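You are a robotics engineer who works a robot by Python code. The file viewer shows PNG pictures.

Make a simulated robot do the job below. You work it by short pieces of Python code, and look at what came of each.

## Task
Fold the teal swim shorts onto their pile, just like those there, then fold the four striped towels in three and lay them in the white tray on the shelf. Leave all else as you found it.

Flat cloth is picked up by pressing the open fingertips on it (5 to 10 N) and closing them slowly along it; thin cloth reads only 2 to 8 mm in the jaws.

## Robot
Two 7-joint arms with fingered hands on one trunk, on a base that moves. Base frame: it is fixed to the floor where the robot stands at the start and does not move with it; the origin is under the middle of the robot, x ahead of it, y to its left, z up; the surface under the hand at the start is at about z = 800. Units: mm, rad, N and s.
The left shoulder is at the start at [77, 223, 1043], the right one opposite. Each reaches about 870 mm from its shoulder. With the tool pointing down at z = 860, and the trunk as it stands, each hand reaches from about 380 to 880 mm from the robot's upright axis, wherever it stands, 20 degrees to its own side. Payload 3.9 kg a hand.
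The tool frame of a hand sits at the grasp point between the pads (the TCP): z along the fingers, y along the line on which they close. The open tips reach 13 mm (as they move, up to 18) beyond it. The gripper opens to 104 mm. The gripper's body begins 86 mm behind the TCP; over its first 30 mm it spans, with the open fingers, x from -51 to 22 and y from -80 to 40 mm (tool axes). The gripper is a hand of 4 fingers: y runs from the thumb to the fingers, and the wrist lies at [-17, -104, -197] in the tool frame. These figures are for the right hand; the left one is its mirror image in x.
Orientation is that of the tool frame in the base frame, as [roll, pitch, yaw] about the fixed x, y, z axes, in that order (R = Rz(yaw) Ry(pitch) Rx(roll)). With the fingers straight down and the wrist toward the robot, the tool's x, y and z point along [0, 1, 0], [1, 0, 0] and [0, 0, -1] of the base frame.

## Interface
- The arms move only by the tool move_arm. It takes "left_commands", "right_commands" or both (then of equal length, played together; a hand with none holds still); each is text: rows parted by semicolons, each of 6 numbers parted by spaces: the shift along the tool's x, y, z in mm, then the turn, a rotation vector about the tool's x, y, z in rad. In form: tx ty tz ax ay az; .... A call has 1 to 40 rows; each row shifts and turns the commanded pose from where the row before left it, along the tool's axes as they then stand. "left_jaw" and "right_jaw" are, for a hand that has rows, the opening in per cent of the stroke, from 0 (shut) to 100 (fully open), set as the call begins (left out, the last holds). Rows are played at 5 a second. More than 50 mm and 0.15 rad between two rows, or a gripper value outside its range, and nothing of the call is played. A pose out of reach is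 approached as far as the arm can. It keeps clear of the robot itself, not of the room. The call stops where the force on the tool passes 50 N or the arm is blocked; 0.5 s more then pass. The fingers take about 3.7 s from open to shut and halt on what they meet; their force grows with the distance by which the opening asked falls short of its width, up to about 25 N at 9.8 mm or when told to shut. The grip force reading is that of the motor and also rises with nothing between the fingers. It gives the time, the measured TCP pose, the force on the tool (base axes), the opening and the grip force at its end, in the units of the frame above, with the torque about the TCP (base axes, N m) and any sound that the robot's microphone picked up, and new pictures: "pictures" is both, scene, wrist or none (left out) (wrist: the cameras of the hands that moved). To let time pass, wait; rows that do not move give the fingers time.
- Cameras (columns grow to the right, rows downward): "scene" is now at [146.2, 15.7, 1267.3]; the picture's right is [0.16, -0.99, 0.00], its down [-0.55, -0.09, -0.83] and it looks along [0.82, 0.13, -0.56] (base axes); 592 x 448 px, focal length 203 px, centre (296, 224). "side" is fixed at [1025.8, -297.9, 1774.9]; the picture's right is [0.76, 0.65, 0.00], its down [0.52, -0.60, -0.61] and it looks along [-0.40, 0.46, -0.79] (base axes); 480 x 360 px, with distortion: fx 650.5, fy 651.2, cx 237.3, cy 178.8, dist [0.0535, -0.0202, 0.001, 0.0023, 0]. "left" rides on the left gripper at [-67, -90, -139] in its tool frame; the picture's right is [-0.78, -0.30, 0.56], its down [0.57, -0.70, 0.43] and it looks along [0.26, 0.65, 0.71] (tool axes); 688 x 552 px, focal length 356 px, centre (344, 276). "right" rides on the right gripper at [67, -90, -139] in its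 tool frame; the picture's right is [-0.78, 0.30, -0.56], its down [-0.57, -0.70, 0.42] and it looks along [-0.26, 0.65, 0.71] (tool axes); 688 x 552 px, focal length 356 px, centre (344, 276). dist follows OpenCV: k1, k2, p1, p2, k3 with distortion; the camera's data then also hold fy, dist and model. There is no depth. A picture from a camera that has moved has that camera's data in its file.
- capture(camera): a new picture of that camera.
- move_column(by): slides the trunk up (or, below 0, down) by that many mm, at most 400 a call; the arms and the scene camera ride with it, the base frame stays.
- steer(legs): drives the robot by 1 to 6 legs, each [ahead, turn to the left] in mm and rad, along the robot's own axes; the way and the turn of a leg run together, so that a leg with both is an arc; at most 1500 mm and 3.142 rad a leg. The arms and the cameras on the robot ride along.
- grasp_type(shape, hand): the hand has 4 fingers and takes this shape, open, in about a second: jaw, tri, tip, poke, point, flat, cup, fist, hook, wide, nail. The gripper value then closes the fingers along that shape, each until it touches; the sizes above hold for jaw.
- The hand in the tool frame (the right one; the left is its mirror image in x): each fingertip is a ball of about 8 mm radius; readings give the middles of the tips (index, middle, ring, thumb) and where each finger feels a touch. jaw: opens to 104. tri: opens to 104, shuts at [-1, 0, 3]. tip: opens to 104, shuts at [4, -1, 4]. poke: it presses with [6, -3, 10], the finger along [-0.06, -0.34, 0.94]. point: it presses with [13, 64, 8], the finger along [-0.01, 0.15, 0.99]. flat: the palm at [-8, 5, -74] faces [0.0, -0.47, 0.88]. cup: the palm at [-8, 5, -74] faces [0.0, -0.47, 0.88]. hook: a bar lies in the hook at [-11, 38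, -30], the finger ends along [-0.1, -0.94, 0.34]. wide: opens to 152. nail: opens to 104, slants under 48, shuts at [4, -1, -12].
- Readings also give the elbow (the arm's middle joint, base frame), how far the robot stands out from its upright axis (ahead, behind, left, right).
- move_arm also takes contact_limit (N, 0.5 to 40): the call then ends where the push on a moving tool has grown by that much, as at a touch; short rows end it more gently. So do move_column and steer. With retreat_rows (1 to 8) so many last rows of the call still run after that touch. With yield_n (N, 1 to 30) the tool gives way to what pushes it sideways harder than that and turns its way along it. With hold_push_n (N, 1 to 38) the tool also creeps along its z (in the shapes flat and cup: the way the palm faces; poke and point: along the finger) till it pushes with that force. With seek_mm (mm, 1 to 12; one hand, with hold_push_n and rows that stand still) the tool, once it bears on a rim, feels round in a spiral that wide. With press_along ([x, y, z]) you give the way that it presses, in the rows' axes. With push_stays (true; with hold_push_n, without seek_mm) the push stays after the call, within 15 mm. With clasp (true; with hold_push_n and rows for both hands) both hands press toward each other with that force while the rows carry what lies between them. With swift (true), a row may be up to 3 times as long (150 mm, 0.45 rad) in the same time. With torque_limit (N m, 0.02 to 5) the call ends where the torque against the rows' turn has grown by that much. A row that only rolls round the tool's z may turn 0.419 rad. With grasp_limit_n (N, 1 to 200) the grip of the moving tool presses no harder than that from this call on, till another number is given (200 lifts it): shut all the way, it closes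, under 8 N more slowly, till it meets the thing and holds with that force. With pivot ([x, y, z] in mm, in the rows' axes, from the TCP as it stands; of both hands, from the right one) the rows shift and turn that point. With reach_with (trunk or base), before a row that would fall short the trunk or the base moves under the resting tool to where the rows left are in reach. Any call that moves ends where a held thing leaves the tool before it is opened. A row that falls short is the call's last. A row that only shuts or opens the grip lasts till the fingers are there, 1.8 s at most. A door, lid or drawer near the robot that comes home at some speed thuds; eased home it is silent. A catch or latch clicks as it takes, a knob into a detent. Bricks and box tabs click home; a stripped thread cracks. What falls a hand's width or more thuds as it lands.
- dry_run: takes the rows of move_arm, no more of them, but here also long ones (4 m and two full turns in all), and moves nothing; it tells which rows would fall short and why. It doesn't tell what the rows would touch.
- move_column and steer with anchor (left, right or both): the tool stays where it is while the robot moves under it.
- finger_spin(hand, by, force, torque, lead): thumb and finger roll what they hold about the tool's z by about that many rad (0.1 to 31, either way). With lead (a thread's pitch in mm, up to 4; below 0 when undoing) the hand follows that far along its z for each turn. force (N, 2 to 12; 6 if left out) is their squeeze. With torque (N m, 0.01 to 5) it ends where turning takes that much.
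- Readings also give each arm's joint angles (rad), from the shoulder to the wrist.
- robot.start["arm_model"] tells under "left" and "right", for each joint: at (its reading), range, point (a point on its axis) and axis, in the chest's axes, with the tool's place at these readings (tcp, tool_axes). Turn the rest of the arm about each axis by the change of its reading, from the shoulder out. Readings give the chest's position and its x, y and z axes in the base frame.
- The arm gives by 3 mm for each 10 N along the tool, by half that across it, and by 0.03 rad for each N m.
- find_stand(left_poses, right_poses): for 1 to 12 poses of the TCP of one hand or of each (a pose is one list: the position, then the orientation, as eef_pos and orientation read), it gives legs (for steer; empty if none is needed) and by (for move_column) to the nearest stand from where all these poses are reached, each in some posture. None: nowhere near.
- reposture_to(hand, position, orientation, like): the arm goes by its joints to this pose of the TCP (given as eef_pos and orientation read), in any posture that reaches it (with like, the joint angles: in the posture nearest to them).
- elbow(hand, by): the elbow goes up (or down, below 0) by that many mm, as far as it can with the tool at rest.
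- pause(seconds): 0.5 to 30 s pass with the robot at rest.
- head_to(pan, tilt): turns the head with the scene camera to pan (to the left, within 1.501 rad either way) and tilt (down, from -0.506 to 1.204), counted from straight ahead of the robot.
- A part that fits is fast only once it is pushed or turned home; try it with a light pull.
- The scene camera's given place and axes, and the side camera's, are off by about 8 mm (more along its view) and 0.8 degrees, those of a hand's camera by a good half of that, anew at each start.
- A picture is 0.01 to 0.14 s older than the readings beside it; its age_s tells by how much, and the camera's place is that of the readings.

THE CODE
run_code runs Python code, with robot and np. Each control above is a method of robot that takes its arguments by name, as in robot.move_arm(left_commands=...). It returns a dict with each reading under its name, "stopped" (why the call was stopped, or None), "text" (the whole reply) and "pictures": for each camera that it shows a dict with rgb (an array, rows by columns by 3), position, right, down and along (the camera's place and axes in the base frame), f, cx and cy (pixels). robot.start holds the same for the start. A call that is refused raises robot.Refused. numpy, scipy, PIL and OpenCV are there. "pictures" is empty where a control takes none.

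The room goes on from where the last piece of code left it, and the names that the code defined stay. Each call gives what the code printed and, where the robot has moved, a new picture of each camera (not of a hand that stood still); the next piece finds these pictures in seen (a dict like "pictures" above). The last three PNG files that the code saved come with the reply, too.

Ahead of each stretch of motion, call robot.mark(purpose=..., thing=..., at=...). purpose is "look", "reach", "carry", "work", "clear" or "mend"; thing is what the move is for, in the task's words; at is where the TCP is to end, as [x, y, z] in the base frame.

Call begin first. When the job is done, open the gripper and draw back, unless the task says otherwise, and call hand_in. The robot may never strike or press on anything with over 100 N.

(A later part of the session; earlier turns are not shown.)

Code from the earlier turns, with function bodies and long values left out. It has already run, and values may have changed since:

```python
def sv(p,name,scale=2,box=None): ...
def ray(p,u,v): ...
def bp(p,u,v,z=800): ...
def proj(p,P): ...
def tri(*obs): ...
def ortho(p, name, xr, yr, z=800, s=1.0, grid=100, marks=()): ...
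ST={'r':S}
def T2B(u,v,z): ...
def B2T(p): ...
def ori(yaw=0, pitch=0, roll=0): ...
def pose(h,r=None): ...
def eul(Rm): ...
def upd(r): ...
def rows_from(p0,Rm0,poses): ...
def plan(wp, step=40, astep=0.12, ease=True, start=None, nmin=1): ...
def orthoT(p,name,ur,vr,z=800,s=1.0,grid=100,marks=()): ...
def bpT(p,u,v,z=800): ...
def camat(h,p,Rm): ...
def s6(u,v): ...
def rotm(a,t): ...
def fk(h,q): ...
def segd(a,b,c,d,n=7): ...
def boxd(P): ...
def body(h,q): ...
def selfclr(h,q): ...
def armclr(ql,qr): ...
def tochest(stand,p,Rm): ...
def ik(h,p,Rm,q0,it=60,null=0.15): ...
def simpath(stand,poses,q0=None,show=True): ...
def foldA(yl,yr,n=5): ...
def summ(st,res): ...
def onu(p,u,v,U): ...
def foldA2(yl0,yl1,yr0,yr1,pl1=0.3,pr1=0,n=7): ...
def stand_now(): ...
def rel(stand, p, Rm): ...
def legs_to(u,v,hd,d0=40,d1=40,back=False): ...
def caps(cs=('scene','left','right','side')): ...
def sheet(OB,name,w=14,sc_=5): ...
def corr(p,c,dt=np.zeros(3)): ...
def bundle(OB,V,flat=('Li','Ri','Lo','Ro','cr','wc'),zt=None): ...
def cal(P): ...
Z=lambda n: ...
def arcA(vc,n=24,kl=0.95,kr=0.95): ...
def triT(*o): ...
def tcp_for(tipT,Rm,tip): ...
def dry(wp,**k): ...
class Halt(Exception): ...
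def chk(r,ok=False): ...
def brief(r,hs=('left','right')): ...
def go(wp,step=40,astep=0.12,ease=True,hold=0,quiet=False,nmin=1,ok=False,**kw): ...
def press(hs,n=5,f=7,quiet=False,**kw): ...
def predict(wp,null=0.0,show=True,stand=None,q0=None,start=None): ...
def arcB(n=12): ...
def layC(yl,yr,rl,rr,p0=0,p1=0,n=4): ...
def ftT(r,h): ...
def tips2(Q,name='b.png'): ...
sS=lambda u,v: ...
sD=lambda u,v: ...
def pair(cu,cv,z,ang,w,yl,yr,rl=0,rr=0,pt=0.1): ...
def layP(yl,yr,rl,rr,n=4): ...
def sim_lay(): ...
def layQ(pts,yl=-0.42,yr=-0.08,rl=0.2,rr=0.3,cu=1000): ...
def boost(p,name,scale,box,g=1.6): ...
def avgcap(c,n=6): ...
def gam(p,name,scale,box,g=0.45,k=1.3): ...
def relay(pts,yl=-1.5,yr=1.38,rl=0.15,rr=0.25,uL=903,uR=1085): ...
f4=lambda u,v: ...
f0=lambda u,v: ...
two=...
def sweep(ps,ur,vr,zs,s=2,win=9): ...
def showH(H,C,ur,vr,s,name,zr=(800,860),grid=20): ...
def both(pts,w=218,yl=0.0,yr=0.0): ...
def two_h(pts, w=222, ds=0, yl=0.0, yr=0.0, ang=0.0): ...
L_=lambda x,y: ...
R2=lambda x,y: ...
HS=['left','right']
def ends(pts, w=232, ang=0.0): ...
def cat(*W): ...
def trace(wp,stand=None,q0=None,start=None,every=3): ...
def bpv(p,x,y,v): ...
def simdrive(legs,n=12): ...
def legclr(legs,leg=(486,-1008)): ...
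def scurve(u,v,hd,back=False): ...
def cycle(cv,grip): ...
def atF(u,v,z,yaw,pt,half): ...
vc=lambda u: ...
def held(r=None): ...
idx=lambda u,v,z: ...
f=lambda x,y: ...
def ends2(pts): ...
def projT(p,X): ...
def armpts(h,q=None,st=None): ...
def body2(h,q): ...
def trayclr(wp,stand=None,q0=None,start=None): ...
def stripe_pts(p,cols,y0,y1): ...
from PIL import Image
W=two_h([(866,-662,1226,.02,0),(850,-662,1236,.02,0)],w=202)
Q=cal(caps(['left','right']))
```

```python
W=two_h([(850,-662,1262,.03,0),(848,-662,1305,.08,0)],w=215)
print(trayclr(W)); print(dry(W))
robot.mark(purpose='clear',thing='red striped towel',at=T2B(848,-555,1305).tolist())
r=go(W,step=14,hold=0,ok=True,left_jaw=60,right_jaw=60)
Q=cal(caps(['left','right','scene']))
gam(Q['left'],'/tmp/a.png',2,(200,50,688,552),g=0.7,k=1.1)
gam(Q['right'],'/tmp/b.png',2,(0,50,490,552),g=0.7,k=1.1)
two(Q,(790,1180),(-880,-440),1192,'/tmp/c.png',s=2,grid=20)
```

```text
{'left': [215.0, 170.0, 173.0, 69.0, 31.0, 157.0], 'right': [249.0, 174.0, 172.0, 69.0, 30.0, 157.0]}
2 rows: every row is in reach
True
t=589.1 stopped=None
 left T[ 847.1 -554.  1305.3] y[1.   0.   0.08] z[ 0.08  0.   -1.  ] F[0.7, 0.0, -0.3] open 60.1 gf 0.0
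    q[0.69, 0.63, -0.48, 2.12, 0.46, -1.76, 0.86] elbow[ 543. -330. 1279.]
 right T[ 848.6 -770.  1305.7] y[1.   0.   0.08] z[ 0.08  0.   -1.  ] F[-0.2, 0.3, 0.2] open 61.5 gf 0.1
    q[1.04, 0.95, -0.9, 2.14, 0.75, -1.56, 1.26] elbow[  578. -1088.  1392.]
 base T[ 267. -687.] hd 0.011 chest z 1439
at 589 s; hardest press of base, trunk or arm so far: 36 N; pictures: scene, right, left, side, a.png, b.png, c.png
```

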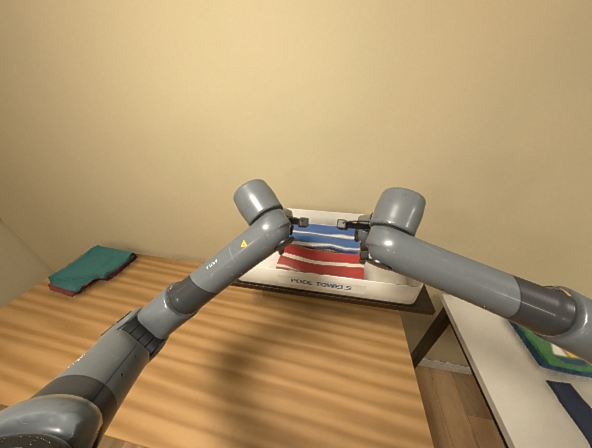

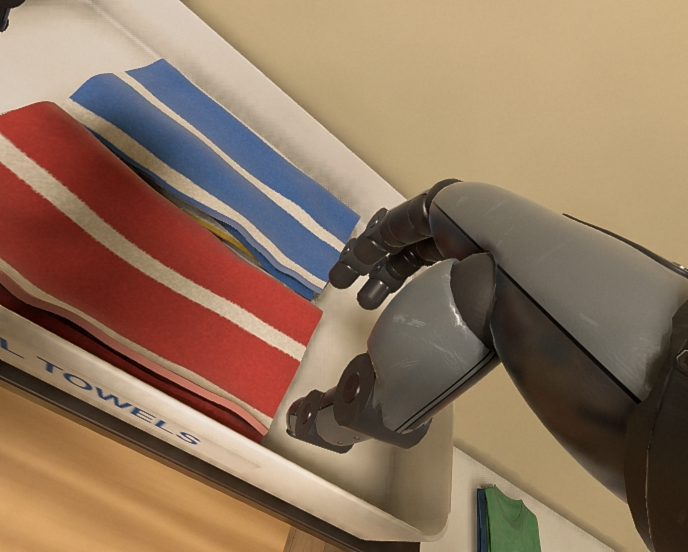

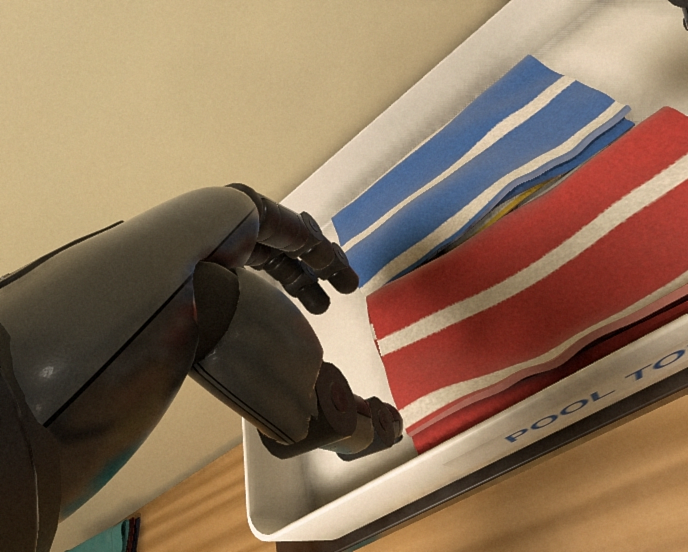

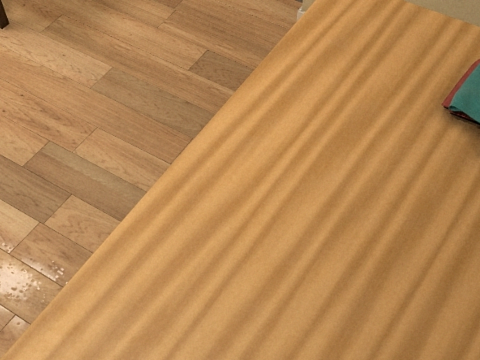

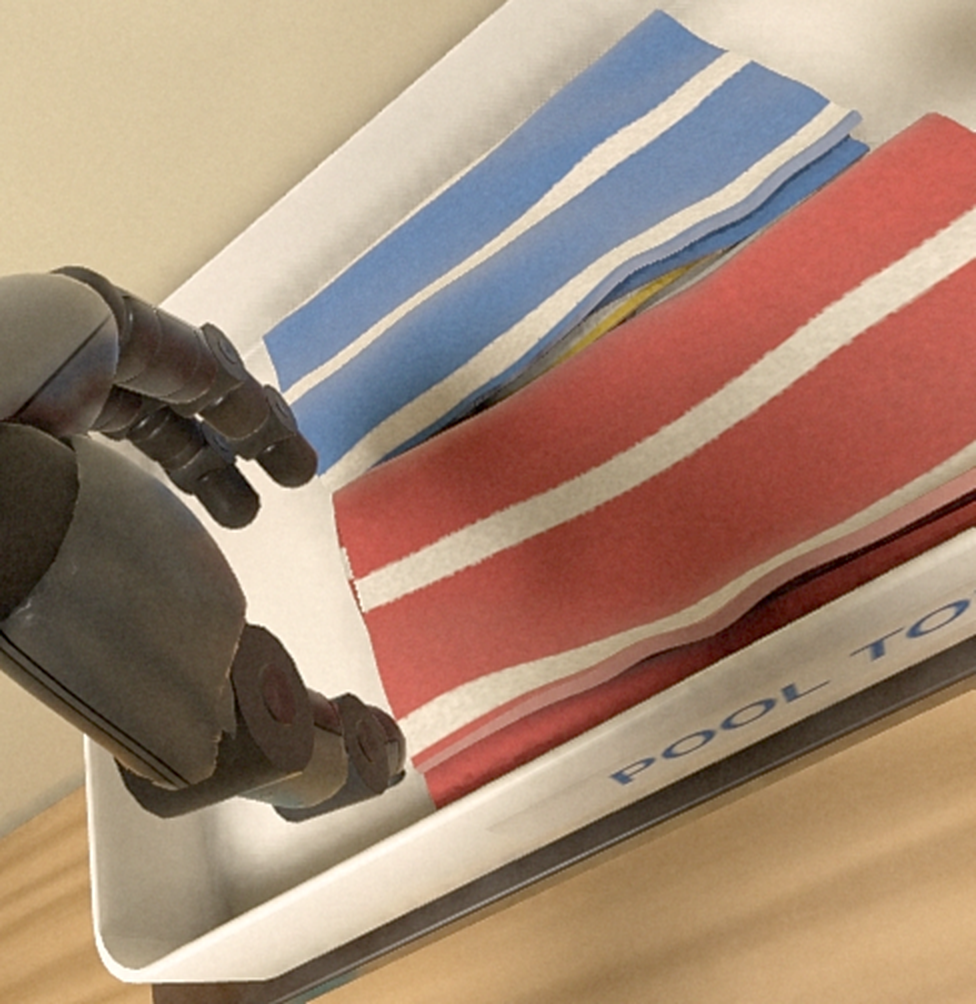

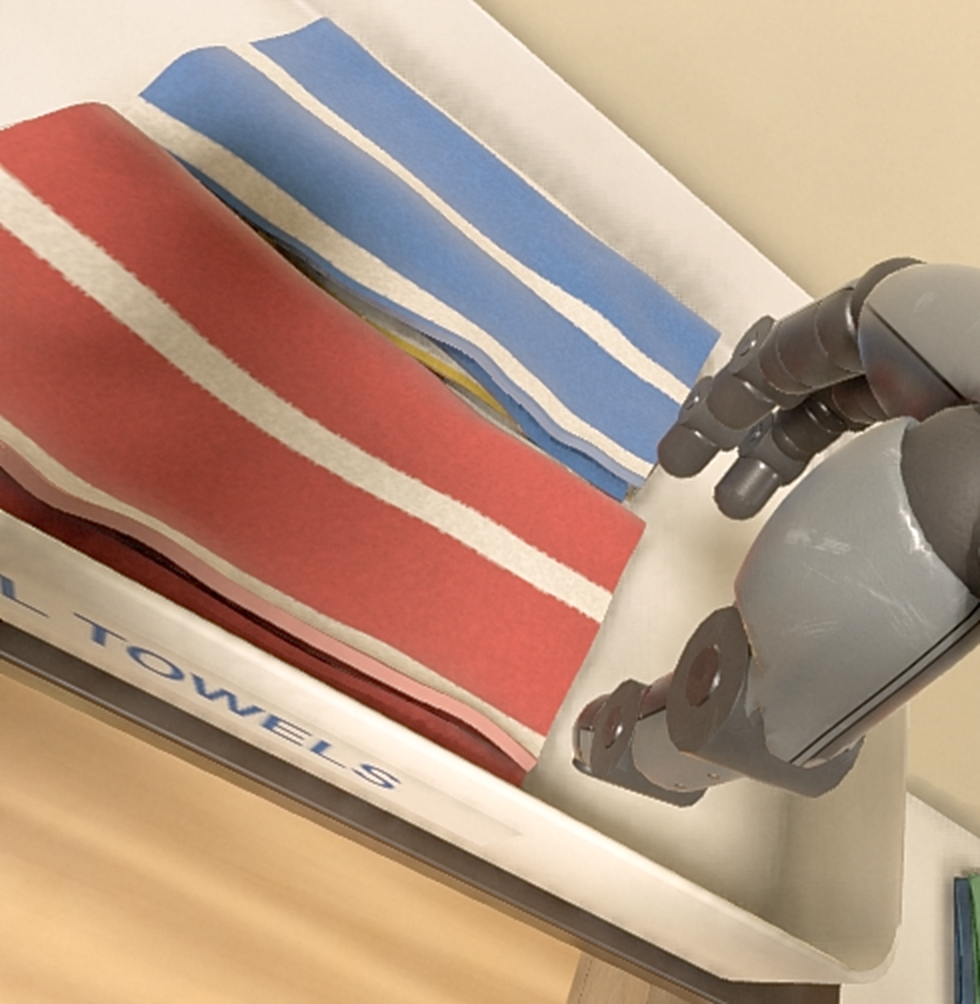

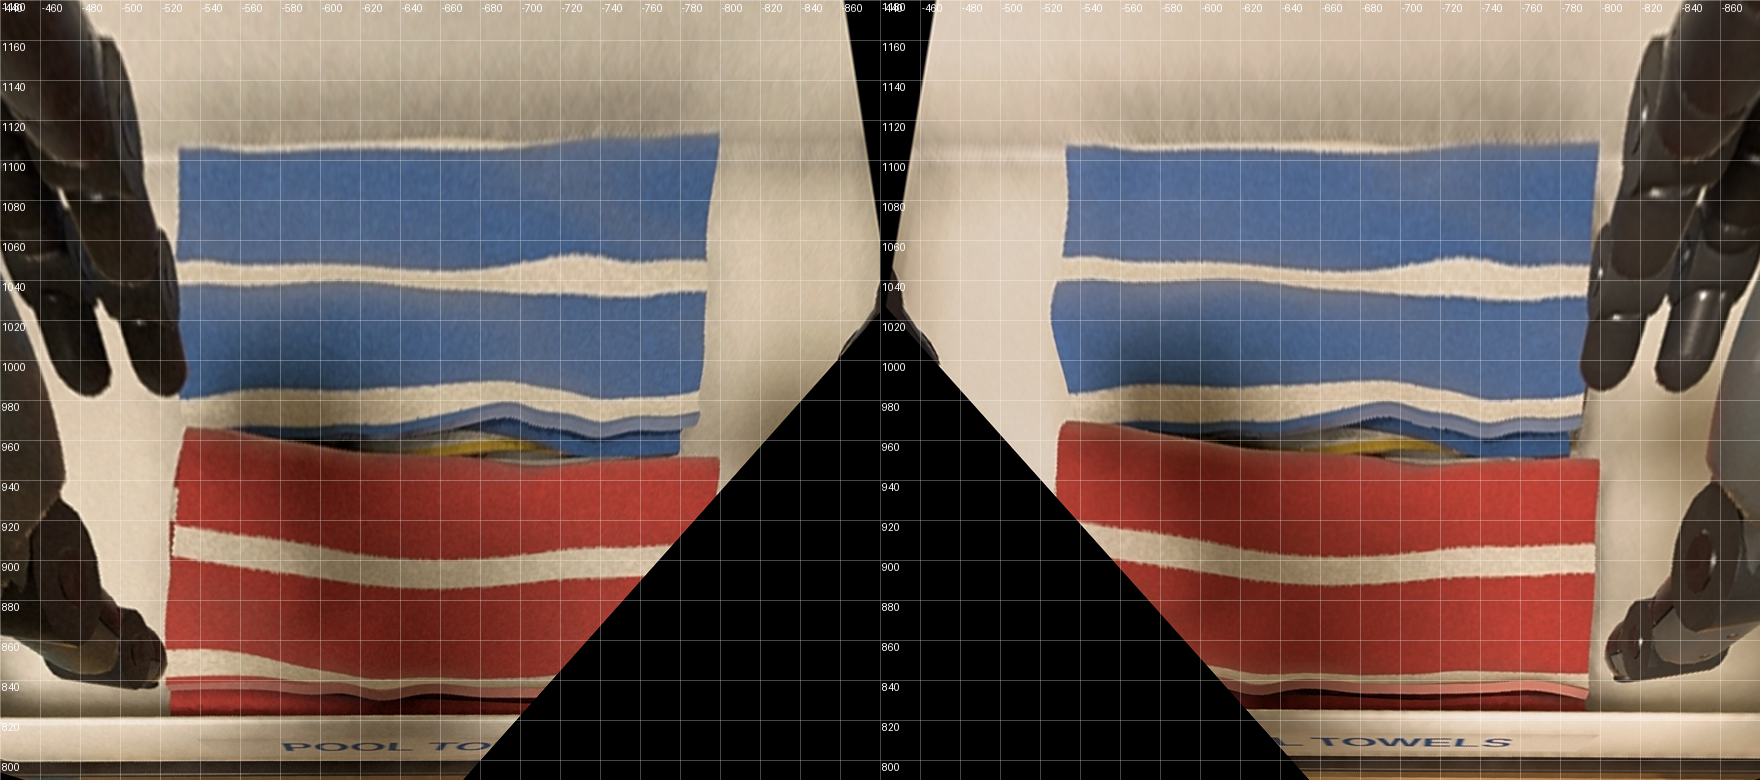

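```python
W=two_h([(790,-668,1322,.12,0),(715,-680,1325,.2,0)],w=300)
print(trayclr(W)); print(dry(W))
try:
    print(predict(W))
except Exception as e: print(e)
```

```text
{'left': [227.0, 204.0, 226.0, 125.0, 80.0, 213.0], 'right': [276.0, 228.0, 224.0, 119.0, 66.0, 214.0]}
5 rows: right hand would fall short: row 4, 5 (row 4: joint 4, 6 at its end (1 is at the shoulder); short by 8.0 mm and 0.0 rad; another posture of the arm reaches the last pose; with reach_with the robot looks for a place from which the rows are in reach)
False
{'err': 114.79, 'elbz': 1195.77, 'self': 101.3, 'arms': 75.4, 'lim': 0.03, 'q4': 2.48, 'shelf': 107.09, 'wall': 304.41} {'left': ([0.35, 0.4, -0.4, 2.48, 0.08, -1.98, 0.65], [467.0, -370.0, 1196.0]), 'right': ([0.42, 0.83, -0.44, 2.48, 0.4, -1.9, 1.05], [479.0, -1102.0, 1268.0])}
({'err': np.float64(114.79162378011043), 'elbz': np.float64(1195.7694145081266), 'self': np.float64(101.3033879114526), 'arms': np.float64(75.39634533732999), 'lim': np.float64(0.030000000000000027), 'q4': np.float64(2.48327), 'shelf': np.float64(107.09164249632772), 'wall': np.float64(304.4145985590096)}, {'left': array([ 0.35356225,  0.39640437, -0.39520624,  2.48327   ,  0.0847074 , -1.97713   ,  0.64732643]), 'right': array([ 0.42045309,  0.82540925, -0.44160573,  2.48327   ,  0.39803708, -1.90155845,  1.04728832])})
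at 589 s; hardest press of base, trunk or arm so far: 36 N; pictures: scene, side
```

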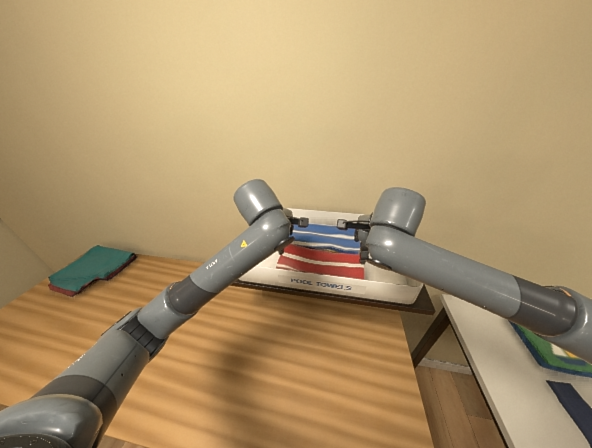

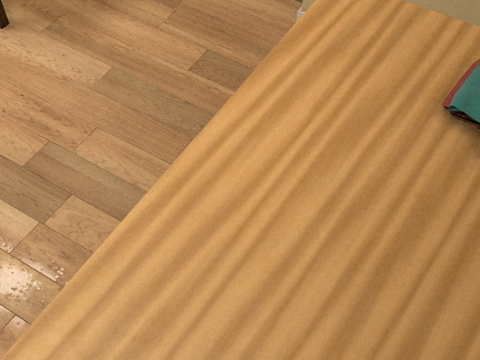

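```python
robot.mark(purpose='clear',thing='white tray with the towels',at=T2B(678,-556,1305).tolist())
r=chk(robot.steer(legs=[[-170,0]]),False); brief(r)
Q=cal(caps(['left','right','scene','side']))
gam(Q['scene'],'/tmp/a.png',3,(0,170,592,448),g=0.8,k=1.05)
two(Q,(790,1180),(-980,-360),1192,'/tmp/c.png',s=1,grid=50)
```

```text
t=591.1 stopped=None
 left T[ 674.2 -555.5 1305.7] y[1.   0.   0.08] z[ 0.08  0.   -1.  ] F[0.8, 0.3, -0.1] open 60.1 gf 0.0
    q[0.69, 0.63, -0.48, 2.12, 0.46, -1.76, 0.86] elbow[ 372. -332. 1279.]
 right T[ 675.2 -771.1 1306.3] y[1.   0.   0.08] z[ 0.08  0.   -1.  ] F[-0.3, 0.1, 0.5] open 61.5 gf 0.0
    q[1.04, 0.94, -0.9, 2.14, 0.75, -1.56, 1.26] elbow[  407. -1089.  1392.]
 base T[  94. -690.] hd 0.008 chest z 1440
at 591 s; hardest press of base, trunk or arm so far: 36 N; pictures: scene, right, left, side, a.png, c.png
```

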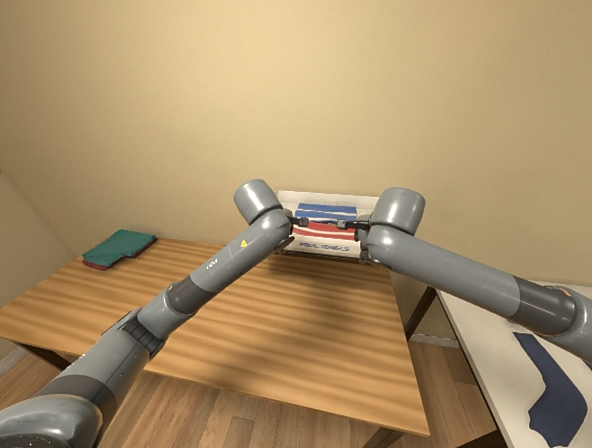

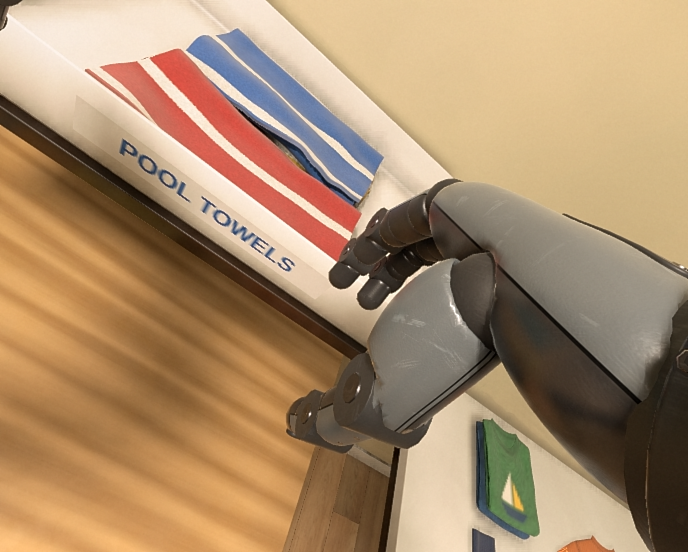

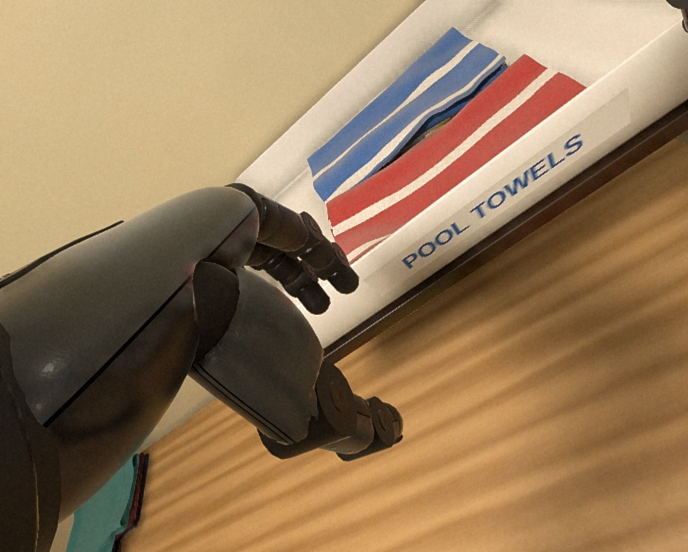

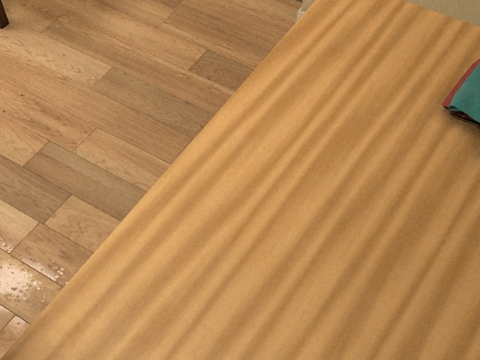

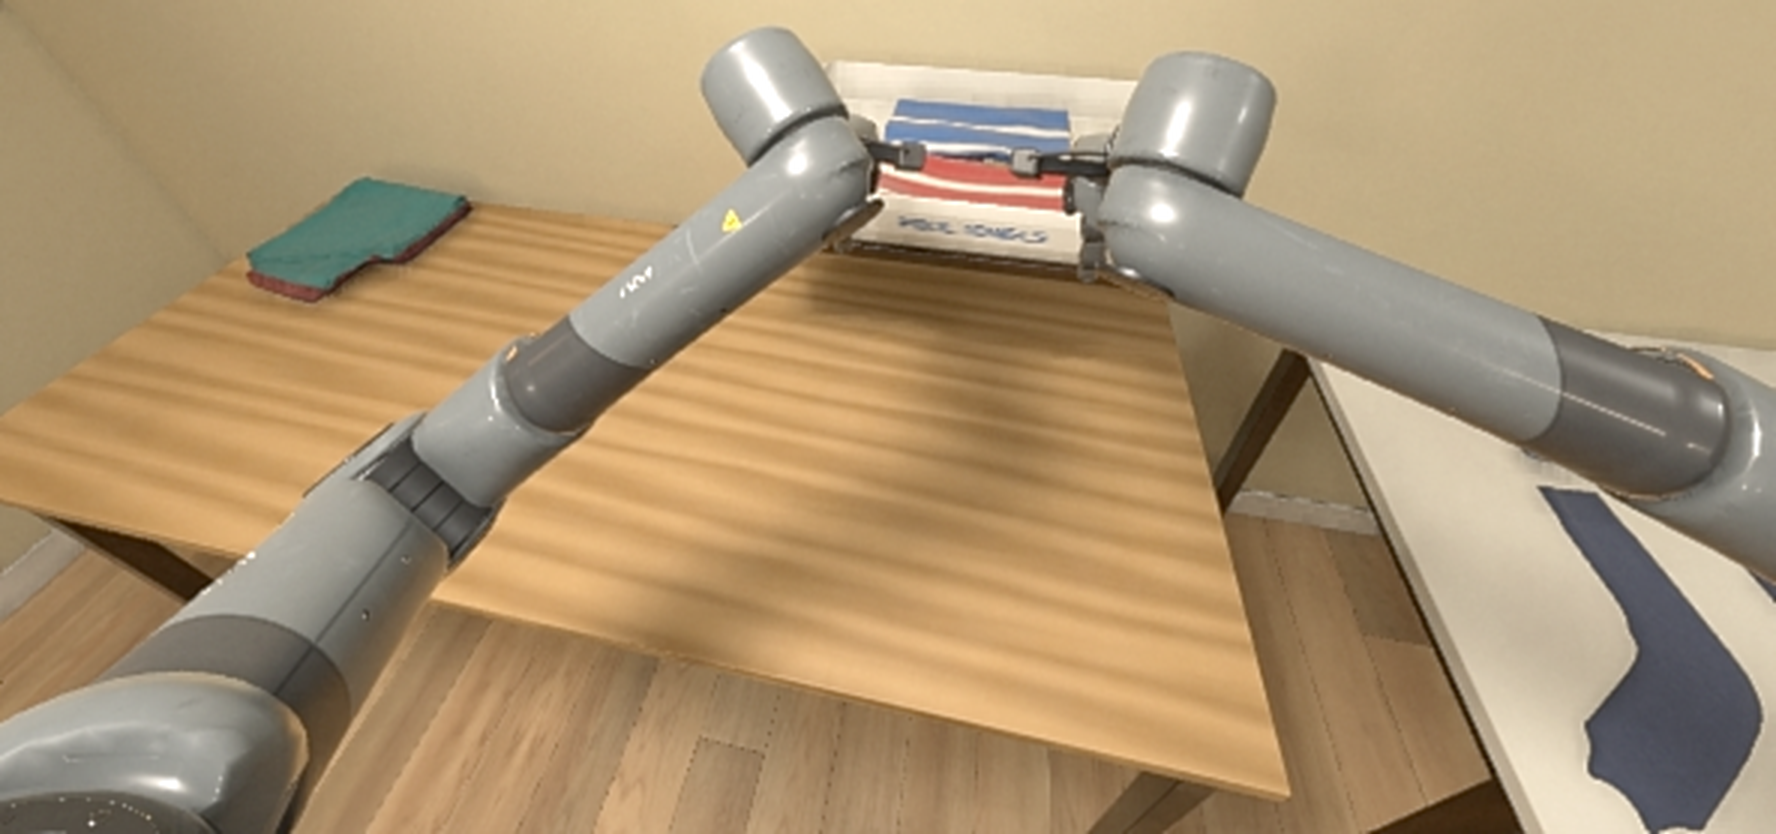

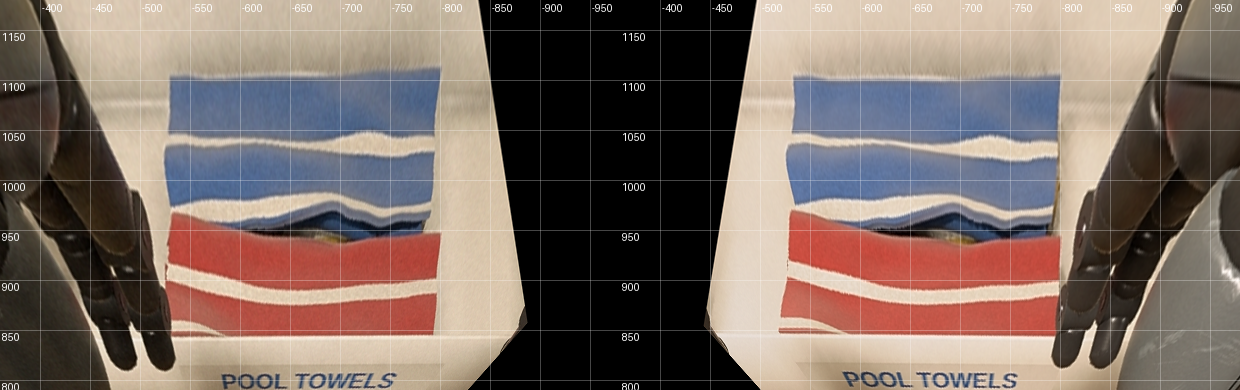

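Request:
hand_in()

```text
Handed in.
```

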